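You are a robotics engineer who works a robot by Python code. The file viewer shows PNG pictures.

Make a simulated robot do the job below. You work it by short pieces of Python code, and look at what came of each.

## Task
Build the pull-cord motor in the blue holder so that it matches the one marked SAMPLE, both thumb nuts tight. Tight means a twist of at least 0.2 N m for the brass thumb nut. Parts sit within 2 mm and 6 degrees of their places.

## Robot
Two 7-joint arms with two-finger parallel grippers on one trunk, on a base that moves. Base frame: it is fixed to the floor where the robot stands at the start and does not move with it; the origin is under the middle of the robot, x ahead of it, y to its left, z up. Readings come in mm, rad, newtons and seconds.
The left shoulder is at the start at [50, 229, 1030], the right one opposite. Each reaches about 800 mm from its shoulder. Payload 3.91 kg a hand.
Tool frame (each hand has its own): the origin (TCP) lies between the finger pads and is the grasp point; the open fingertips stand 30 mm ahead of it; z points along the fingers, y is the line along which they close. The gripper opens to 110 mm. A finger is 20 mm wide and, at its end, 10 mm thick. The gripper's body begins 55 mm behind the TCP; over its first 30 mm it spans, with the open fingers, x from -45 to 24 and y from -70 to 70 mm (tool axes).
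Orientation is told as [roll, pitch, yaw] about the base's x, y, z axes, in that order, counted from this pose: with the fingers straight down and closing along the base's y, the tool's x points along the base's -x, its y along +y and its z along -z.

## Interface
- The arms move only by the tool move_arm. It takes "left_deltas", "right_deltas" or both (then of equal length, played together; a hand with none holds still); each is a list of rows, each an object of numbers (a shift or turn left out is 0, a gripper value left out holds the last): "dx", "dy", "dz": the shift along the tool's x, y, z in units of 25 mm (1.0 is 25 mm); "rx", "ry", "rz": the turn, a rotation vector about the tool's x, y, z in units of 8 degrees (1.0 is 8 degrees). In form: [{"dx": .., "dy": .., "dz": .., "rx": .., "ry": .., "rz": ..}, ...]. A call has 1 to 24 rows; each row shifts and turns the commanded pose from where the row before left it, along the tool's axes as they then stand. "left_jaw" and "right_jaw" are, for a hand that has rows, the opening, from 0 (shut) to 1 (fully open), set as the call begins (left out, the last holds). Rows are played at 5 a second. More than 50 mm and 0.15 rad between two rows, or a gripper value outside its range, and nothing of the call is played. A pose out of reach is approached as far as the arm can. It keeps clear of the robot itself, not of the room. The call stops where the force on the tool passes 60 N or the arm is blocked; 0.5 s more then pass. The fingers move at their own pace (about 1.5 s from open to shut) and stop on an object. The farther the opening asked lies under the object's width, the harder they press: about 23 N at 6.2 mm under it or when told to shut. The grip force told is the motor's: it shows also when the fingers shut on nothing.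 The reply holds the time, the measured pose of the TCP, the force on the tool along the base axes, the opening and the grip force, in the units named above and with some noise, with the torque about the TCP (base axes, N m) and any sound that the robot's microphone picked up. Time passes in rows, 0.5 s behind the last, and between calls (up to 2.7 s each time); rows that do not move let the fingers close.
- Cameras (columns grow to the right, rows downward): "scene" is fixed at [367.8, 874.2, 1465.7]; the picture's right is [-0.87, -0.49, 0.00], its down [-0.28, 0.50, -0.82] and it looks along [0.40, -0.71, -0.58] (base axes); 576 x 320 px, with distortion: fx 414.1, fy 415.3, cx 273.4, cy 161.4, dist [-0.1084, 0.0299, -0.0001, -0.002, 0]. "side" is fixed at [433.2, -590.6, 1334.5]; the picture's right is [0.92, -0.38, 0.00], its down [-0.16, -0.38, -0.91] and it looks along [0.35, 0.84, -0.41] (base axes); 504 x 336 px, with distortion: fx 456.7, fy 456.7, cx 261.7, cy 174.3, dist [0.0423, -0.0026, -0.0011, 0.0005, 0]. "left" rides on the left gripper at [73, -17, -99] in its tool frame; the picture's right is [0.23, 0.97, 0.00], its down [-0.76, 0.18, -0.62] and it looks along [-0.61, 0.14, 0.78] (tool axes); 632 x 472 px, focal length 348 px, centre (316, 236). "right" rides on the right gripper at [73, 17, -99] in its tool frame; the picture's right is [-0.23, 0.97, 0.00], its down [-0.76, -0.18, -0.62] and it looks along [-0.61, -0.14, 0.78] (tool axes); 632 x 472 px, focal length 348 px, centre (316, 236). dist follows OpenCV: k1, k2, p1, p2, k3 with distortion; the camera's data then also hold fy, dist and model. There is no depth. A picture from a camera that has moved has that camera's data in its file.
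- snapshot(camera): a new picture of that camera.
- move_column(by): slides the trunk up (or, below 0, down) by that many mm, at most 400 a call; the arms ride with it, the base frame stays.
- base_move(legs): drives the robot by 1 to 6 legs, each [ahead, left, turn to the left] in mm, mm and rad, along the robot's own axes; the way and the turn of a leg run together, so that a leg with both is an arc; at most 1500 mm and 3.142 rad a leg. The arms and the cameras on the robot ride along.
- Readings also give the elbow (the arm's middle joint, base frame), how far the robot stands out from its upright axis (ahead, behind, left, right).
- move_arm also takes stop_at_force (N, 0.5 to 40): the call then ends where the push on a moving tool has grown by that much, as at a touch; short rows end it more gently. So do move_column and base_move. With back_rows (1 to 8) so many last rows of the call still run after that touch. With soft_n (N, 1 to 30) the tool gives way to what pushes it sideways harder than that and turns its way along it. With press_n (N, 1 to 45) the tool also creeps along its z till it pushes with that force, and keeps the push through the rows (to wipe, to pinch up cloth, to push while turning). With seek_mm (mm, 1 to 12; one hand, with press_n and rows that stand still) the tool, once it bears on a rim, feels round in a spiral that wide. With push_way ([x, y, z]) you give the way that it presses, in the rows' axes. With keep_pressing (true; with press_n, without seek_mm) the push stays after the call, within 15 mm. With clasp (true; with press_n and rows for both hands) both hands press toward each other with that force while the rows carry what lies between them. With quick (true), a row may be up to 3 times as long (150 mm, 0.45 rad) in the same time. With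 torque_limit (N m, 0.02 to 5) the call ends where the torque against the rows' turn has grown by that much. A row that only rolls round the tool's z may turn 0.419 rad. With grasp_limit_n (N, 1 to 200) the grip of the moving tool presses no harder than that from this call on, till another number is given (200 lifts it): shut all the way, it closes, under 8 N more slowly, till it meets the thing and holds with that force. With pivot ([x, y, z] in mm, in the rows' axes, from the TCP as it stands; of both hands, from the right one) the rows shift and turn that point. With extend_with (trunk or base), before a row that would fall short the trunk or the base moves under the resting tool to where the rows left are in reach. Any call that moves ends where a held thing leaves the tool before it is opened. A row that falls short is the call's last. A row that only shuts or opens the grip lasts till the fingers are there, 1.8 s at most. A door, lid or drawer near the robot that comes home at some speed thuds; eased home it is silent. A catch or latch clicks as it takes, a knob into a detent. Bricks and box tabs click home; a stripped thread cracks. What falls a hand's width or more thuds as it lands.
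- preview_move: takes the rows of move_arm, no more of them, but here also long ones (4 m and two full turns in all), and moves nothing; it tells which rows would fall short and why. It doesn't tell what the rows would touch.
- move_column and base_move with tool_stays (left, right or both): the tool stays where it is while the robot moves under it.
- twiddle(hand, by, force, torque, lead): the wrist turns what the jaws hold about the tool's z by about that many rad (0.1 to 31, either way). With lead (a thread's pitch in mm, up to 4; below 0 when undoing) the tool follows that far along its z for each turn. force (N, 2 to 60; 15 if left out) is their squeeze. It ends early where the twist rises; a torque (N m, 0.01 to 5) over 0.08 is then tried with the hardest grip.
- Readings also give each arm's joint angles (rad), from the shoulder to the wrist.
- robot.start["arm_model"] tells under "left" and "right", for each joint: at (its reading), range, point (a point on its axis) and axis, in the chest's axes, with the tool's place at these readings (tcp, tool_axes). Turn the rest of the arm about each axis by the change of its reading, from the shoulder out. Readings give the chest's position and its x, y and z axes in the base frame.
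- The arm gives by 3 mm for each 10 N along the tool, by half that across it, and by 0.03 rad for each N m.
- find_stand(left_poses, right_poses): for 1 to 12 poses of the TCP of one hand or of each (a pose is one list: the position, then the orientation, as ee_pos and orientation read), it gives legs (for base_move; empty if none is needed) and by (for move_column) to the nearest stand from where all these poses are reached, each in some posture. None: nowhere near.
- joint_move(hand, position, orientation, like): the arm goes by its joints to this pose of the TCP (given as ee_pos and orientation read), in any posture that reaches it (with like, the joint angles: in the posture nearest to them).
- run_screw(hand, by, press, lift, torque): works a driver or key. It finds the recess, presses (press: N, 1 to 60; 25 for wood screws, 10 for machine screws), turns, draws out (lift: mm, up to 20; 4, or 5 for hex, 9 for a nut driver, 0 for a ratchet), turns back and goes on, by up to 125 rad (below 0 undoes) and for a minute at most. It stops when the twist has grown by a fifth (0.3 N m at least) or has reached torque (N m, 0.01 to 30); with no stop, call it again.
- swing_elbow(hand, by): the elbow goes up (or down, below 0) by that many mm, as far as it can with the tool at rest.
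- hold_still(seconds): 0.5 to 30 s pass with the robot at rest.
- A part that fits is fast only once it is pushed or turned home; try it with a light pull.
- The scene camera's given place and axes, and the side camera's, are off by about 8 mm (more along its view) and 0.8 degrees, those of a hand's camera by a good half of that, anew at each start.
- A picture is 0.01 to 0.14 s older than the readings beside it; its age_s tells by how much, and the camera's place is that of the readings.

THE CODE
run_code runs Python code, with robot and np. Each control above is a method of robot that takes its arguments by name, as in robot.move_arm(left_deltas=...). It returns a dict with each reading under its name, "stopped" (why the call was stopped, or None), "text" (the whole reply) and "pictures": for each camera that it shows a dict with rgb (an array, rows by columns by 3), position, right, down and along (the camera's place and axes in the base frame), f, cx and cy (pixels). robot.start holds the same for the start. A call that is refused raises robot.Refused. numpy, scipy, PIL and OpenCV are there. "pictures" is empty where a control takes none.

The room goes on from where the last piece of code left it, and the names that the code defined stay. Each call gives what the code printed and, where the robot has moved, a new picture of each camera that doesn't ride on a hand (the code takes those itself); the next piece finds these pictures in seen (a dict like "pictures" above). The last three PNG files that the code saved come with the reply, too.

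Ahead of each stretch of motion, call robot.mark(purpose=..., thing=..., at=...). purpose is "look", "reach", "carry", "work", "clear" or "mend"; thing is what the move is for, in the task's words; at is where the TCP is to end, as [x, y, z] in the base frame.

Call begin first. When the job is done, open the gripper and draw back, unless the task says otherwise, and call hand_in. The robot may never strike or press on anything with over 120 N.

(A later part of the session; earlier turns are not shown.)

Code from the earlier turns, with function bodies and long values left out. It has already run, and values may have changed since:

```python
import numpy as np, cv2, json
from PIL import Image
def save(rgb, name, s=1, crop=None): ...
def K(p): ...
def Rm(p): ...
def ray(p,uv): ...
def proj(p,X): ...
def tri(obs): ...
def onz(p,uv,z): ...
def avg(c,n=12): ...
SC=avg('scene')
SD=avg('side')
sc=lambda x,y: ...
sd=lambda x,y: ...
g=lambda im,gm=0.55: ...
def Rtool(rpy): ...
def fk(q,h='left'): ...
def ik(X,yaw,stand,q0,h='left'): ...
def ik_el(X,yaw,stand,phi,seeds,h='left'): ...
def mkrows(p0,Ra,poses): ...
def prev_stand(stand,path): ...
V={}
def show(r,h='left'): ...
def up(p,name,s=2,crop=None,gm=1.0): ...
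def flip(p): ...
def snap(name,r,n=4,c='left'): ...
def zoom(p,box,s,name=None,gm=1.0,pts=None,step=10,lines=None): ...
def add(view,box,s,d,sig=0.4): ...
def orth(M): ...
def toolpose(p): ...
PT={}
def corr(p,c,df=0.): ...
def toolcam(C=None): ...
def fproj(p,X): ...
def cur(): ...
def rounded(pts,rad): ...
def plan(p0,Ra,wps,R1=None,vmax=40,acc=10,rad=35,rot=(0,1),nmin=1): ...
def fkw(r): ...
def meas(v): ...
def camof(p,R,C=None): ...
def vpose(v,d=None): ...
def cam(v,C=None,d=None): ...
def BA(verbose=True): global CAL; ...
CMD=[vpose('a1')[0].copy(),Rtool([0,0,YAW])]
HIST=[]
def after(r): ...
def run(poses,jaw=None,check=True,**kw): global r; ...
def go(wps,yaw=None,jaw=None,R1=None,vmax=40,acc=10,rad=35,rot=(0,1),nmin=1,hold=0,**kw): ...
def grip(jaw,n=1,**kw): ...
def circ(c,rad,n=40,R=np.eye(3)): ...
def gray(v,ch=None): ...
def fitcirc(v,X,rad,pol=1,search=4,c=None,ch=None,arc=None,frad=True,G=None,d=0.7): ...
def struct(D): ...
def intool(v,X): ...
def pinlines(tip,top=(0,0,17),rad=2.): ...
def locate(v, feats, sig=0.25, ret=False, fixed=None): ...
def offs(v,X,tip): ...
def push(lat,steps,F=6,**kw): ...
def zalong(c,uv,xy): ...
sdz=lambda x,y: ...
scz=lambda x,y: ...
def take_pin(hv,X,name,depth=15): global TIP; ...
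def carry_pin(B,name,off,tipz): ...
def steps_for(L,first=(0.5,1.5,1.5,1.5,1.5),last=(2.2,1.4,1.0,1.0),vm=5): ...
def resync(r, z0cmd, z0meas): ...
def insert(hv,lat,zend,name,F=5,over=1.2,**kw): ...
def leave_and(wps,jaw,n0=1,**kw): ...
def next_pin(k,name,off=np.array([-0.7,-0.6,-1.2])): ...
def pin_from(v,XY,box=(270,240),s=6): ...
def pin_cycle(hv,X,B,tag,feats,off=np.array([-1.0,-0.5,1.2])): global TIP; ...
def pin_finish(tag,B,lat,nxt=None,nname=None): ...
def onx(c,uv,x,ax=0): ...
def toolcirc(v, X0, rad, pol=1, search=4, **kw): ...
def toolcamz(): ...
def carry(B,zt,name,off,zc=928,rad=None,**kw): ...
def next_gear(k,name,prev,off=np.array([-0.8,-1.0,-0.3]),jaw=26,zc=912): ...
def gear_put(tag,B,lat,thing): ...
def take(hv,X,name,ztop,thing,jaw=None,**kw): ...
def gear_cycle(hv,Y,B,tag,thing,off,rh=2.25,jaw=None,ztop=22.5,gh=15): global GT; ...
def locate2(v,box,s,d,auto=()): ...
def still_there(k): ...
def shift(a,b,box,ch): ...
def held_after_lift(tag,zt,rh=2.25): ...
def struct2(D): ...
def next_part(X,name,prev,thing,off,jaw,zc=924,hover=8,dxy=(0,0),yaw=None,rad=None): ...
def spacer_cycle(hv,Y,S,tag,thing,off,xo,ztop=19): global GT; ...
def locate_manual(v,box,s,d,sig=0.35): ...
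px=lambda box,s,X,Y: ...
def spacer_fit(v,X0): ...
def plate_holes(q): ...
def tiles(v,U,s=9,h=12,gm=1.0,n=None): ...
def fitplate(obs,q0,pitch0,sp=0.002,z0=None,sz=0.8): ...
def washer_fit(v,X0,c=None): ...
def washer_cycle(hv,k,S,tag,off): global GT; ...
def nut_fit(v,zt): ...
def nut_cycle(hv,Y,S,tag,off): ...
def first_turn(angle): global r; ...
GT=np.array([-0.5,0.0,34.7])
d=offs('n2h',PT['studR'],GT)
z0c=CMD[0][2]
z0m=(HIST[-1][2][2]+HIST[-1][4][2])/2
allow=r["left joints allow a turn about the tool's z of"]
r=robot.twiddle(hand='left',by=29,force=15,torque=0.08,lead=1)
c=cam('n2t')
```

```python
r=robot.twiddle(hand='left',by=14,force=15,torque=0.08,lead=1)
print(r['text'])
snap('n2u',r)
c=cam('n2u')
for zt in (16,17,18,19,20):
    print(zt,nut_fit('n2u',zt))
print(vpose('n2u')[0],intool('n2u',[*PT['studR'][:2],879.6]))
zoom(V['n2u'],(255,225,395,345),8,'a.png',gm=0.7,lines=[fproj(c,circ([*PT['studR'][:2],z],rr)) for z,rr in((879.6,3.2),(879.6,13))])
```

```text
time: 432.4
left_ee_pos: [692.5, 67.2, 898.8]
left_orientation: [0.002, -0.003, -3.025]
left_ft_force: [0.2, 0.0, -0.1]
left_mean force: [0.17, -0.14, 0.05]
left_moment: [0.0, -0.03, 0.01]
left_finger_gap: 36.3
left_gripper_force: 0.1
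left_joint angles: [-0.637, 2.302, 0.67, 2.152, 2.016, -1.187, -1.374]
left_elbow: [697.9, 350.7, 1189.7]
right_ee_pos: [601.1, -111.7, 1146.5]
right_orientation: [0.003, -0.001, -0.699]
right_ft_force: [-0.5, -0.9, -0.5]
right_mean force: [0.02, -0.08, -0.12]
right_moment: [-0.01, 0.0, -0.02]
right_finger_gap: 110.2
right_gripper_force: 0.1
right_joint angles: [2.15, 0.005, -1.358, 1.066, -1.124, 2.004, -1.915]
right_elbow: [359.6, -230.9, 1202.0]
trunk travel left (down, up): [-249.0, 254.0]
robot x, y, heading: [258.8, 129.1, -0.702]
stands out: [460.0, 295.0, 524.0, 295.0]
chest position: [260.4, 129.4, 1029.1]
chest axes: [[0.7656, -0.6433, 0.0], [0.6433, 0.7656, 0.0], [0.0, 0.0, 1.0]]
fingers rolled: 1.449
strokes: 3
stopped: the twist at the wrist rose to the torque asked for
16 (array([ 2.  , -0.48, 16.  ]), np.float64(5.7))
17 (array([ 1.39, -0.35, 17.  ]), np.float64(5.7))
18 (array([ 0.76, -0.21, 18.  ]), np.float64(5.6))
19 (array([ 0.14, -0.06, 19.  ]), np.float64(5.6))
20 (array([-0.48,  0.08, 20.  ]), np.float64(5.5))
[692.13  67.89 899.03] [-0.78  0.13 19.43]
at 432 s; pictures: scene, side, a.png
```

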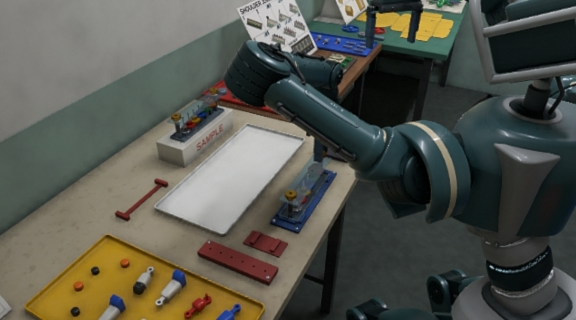

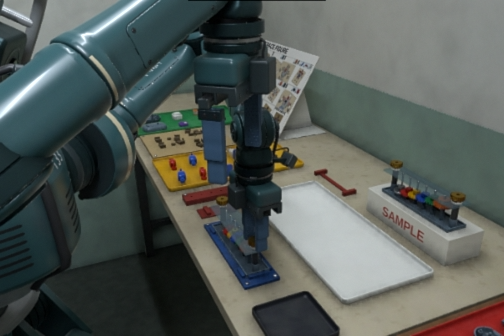

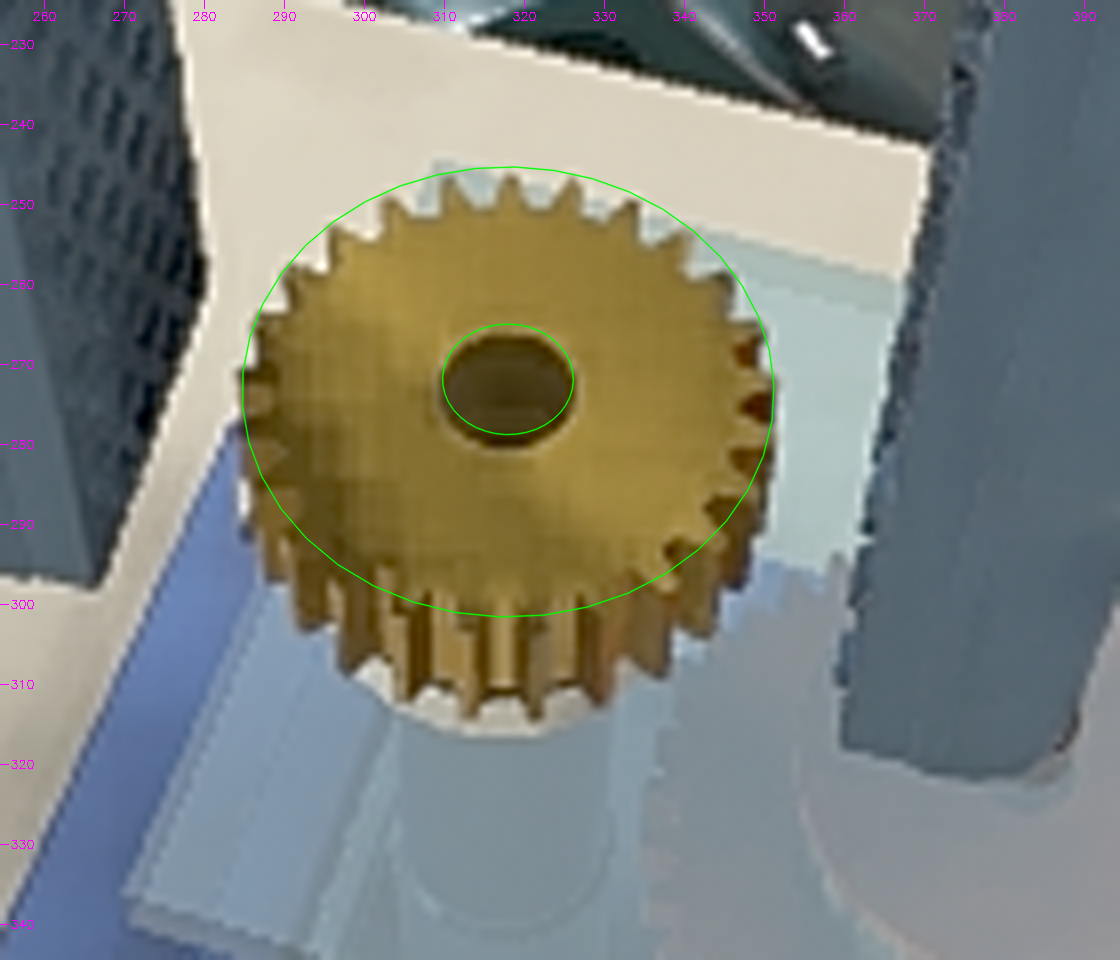

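```python
r=robot.move_arm(left_deltas=[dict(rz=0)],left_jaw=0)
print(r['time'],r['left_ee_pos'],r['left_orientation'],r['left_ft_force'],r['left_moment'],r['left_finger_gap'],r['left_gripper_force'],r['stopped'],r["left joints allow a turn about the tool's z of"])
snap('n2v2',r)
r=robot.move_arm(left_deltas=[dict(rz=0.045/np.radians(8))]*24,torque_limit=0.3)
print(r['text'])
snap('n2w',r)
Image.fromarray(np.hstack([zoom(V[v],(270,230,370,330),6,gm=0.7) for v in('n2u','n2v2','n2w')])).save('a.png')
```

```text
433.2 [692.5, 67.2, 898.8] [0.002, -0.003, -3.025] [0.0, 0.1, 0.0] [-0.01, 0.01, -0.02] 22.7 23.0 None [1.745, -4.538]
time: 438.4
left_ee_pos: [692.3, 66.9, 898.8]
left_orientation: [0.003, -0.003, 2.844]
left_ft_force: [0.6, -1.1, -0.5]
left_moment: [0.0, -0.02, -0.04]
left_finger_gap: 22.8
left_gripper_force: 22.7
left_joint angles: [-0.675, 2.272, 0.723, 2.152, 1.991, -1.222, -1.773]
left_elbow: [703.8, 354.4, 1184.7]
right_ee_pos: [601.2, -111.7, 1146.5]
right_orientation: [0.003, -0.001, -0.699]
right_ft_force: [-0.7, -0.3, -0.3]
right_moment: [-0.02, 0.01, -0.01]
right_finger_gap: 110.2
right_gripper_force: 0.0
right_joint angles: [2.15, 0.005, -1.358, 1.066, -1.124, 2.004, -1.915]
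right_elbow: [359.6, -230.9, 1202.0]
left joints allow a turn about the tool's z of: [1.222, -4.887]
trunk travel left (down, up): [-249.0, 254.0]
robot x, y, heading: [258.8, 129.1, -0.702]
stands out: [460.0, 295.0, 529.0, 295.0]
chest position: [260.5, 129.4, 1029.1]
chest axes: [[0.7657, -0.6433, -0.0001], [0.6433, 0.7657, 0.0], [0.0, -0.0001, 1.0]]
stopped in row 10 (left hand): the torque grew by the amount asked; the commanded pose is now the measured one
at 438 s; pictures: scene, side, a.png
```

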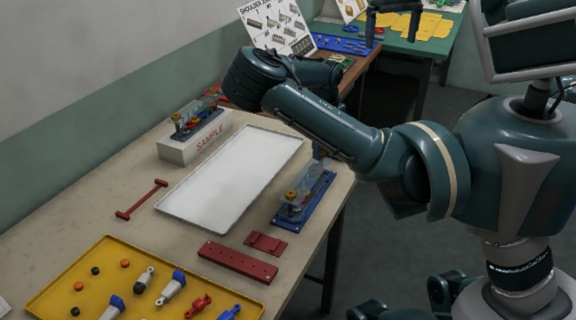

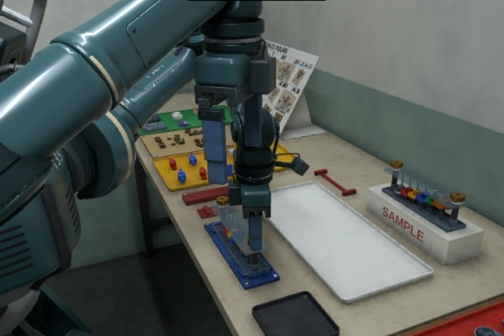

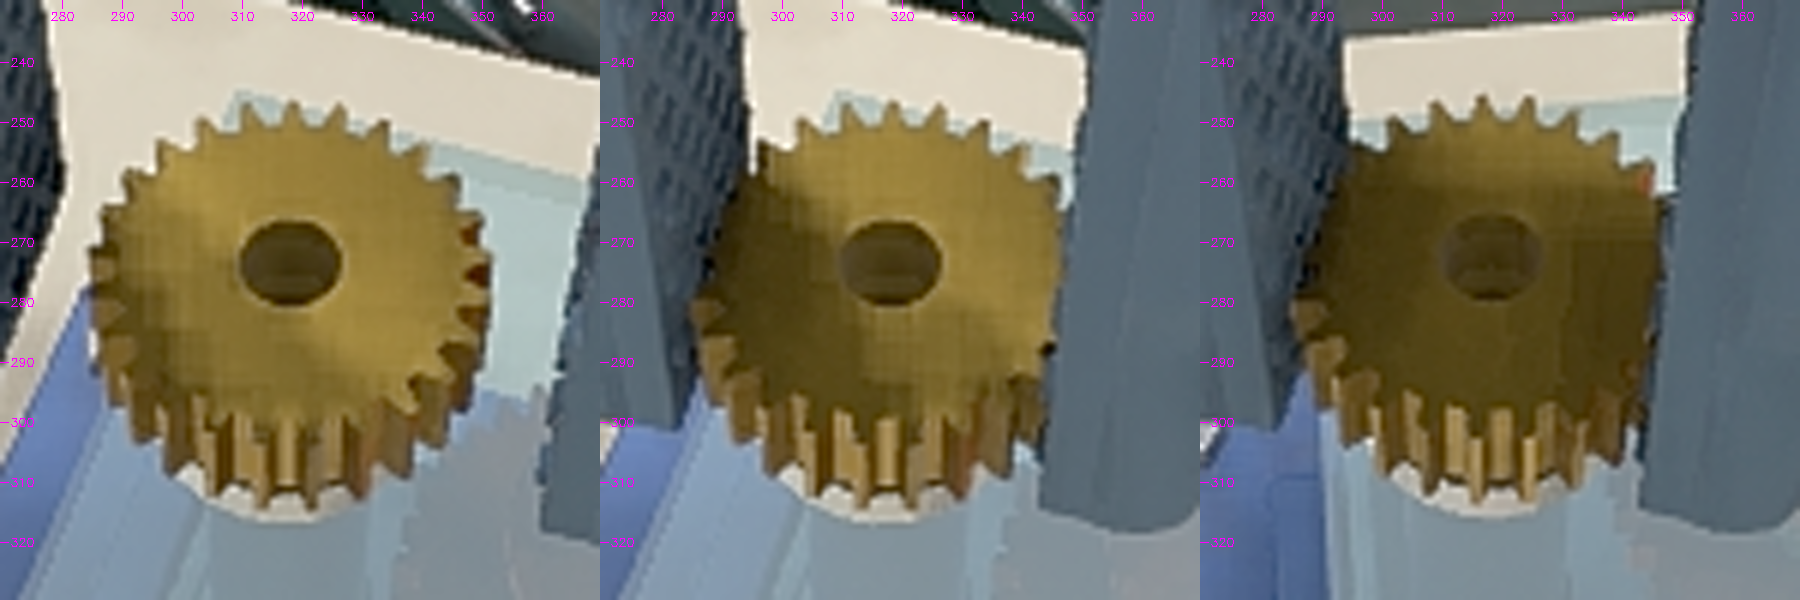

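```python
CMD[0]=np.array([692.0,67.2,898.8]);CMD[1]=Rtool([0.002,-0.002,2.844])
robot.mark(purpose='clear',thing='pull-cord motor',at=[690,170,1010])
grip(42)
c0=CMD[0].copy()
go([[c0[0],c0[1],965],[690,170,1010]],jaw=110,rad=35,vmax=35,acc=8,hold=1)
snap('fin',r,n=8)
Image.fromarray(cv2.resize(V['fin']['rgb'],None,fx=2,fy=2,interpolation=cv2.INTER_CUBIC)).save('a.png')
SF=avg('side',16);CF=avg('scene',16)
Image.fromarray(np.hstack([zoom(SF,(190,180,295,295),7,gm=0.8),zoom(SF,(370,145,475,260),7,gm=0.8)])).save('b.png')
Image.fromarray(np.hstack([zoom(CF,(260,140,350,240),8,gm=0.8),zoom(CF,(150,75,240,175),8,gm=0.8)])).save('c.png')
```

```text
t 438.9 stop None | pos [691.49  67.16 898.87] rpy [   0.65   -3.09 2843.16] m-cmd [-0.51 -0.04  0.07] | F [-0.7, -0.3, -0.5] M [-0.01, -0.01, 0.0] gap 41.9 gf 0.1
t 441.3 stop None | pos [ 689.48  171.3  1009.16] rpy [   4.16   -2.33 2846.51] m-cmd [-0.52  1.3  -0.84] | F [-1.3, 0.8, 0.1] M [0.01, 0.01, 0.0] gap 110.1 gf 0.1
at 441 s; pictures: scene, side, a.png, b.png, c.png
```

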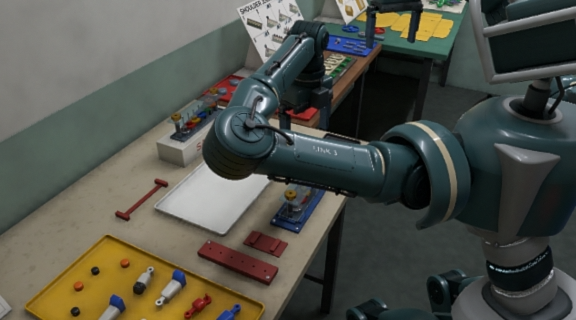

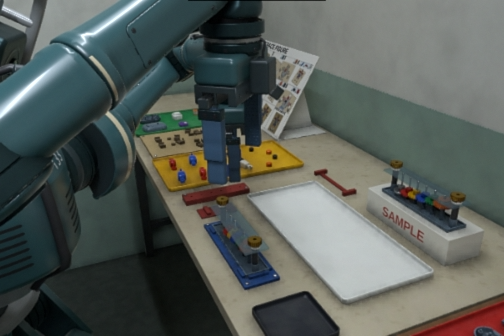

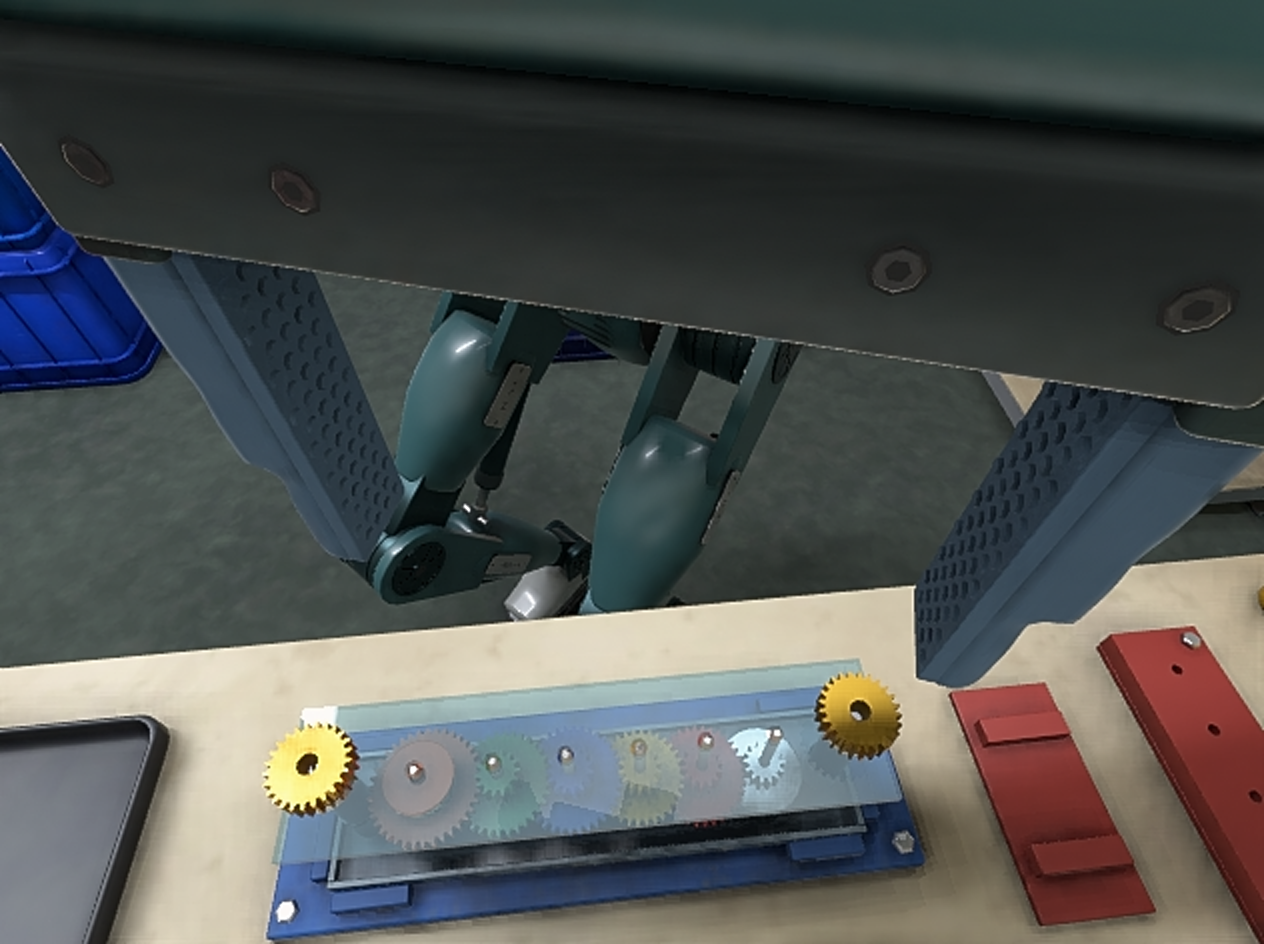

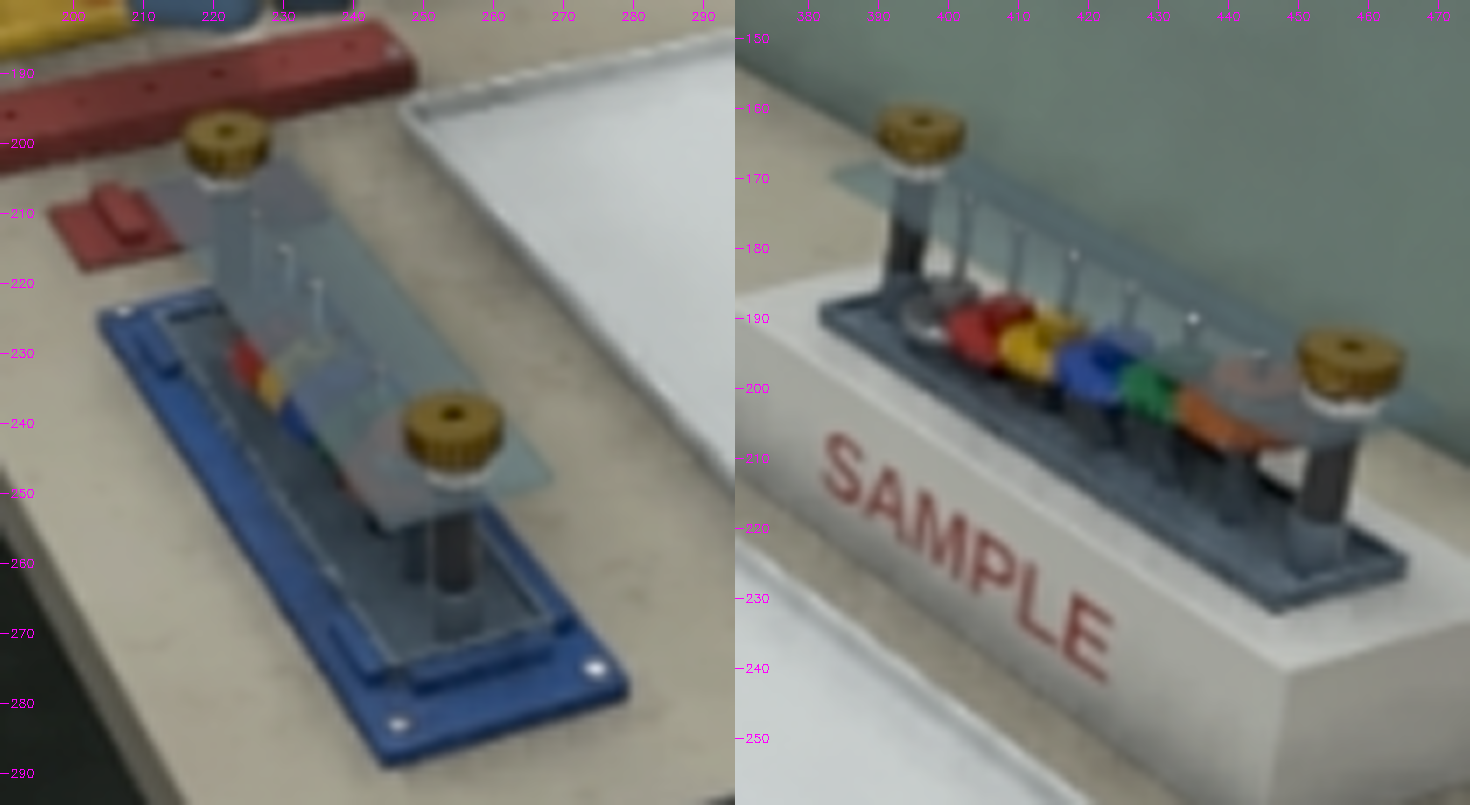

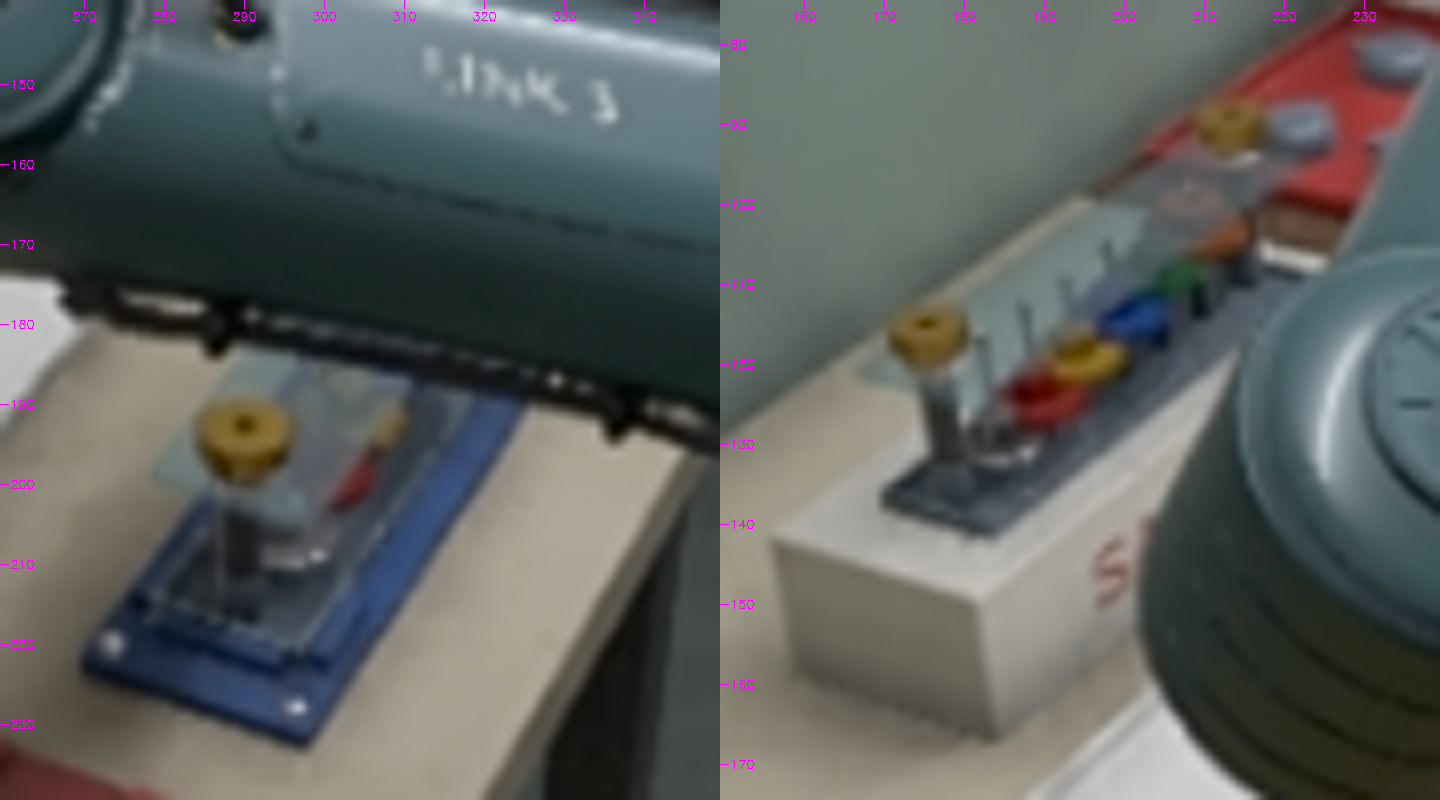

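```python
c=cam('fin')
ks=[k for k in PT if k.startswith(('ax','hs'))];print(ks)
zoom(V['fin'],(120,320,480,472),4.5,'a.png',gm=0.9,pts=fproj(c,[PT[k] for k in ks]),lines=[fproj(c,circ([*PT[s][:2],879.7],rr)) for s in('studL','studR') for rr in(3.2,13)])
up=lambda im:cv2.resize(im,None,fx=1.6,fy=1.6,interpolation=cv2.INTER_CUBIC)
Image.fromarray(np.hstack([up(SD['rgb']),up(SF['rgb'])])).save('b.png')
Image.fromarray(np.hstack([up(SC['rgb']),up(CF['rgb'])])).save('c.png')
print({k:PT[k] for k in PT if k[0] in 'sS'})
```

```text
['hsFL', 'hsFR', 'hsNR', 'hsNL', 'ax2', 'ax3', 'ax4', 'ax2b', 'ax1b', 'ax3b', 'ax4b', 'ax5b', 'ax6', 'ax5c']
{'studL': array([685.7 , 244.02, 871.26]), 'studR': array([691.34,  67.62, 871.25]), 'spL': array([817.69, 294.91, 833.71]), 'spR': array([916.94, -47.  , 834.56]), 'shL': array([685.66, 244.13, 826.87]), 'shR': array([691.06,  67.49, 826.95]), 'spL2': array([839.73, 237.95, 834.62])}
at 441 s; pictures: a.png, b.png, c.png
```

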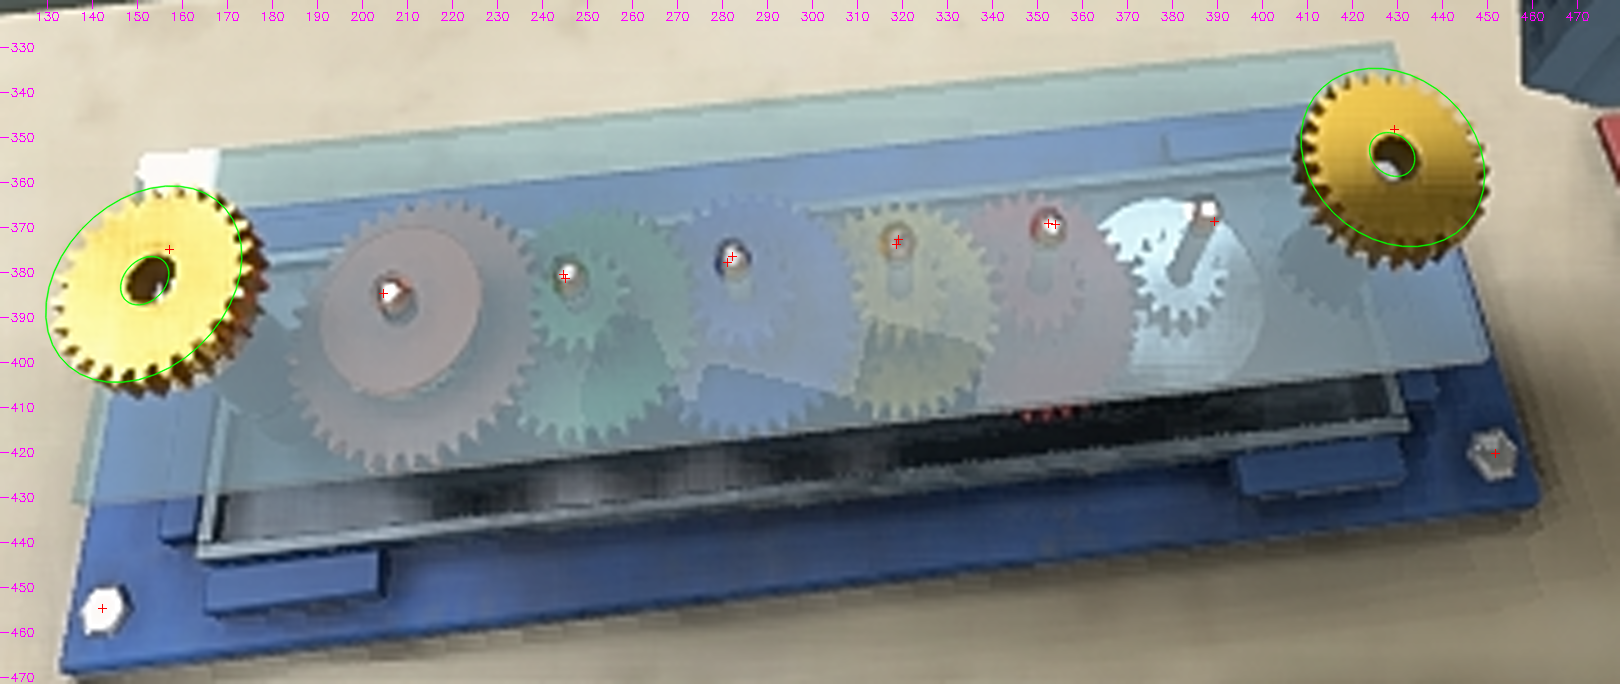

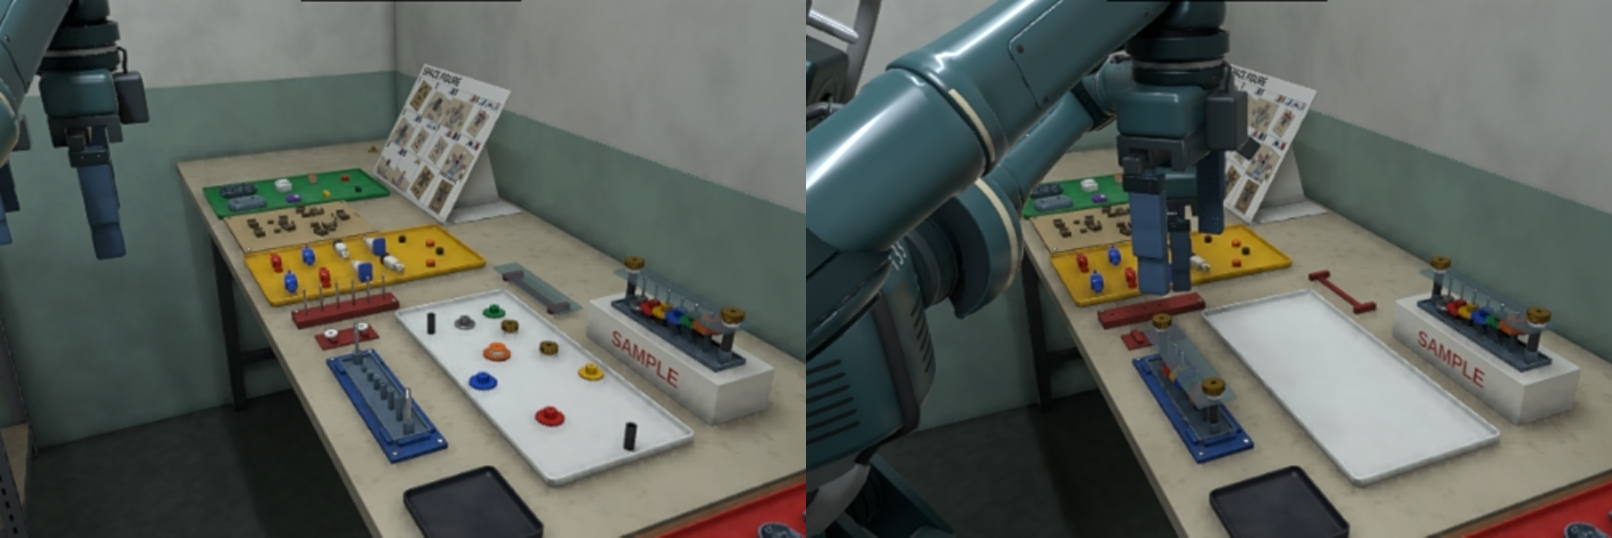

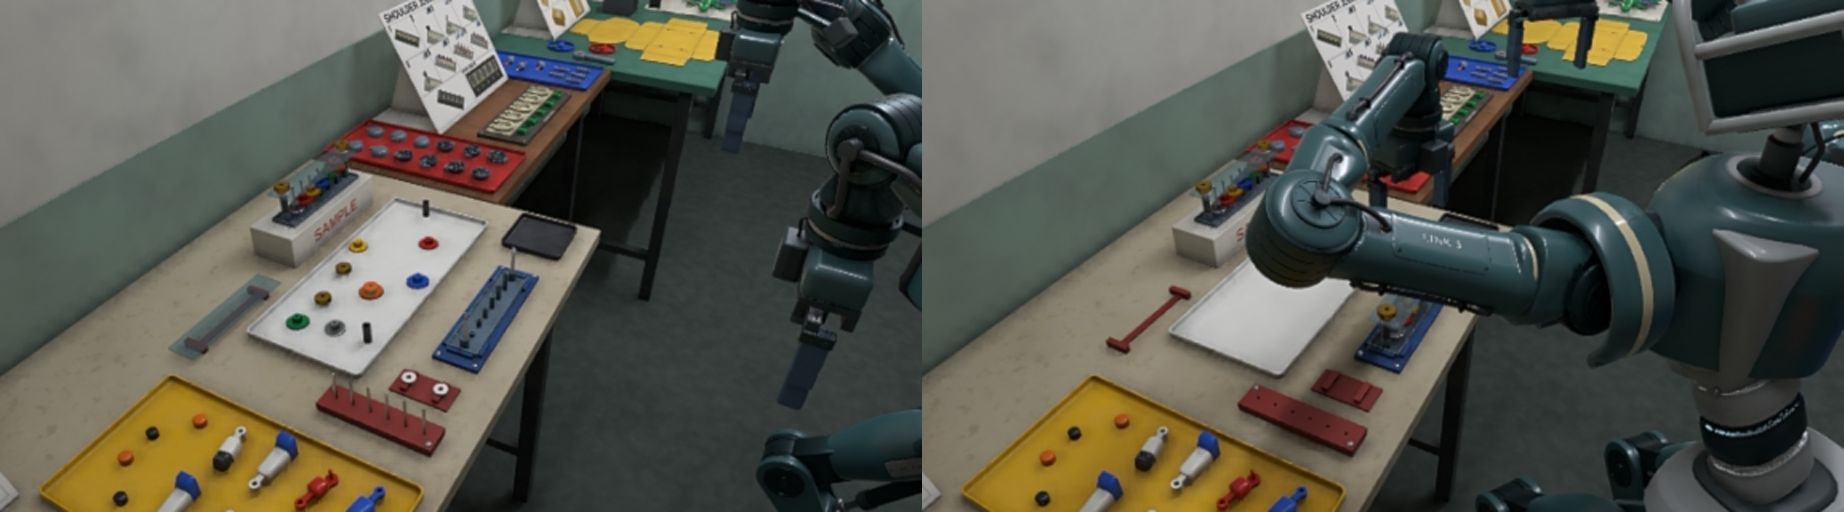

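Request:
hand_in()

```text
Handed in.
```

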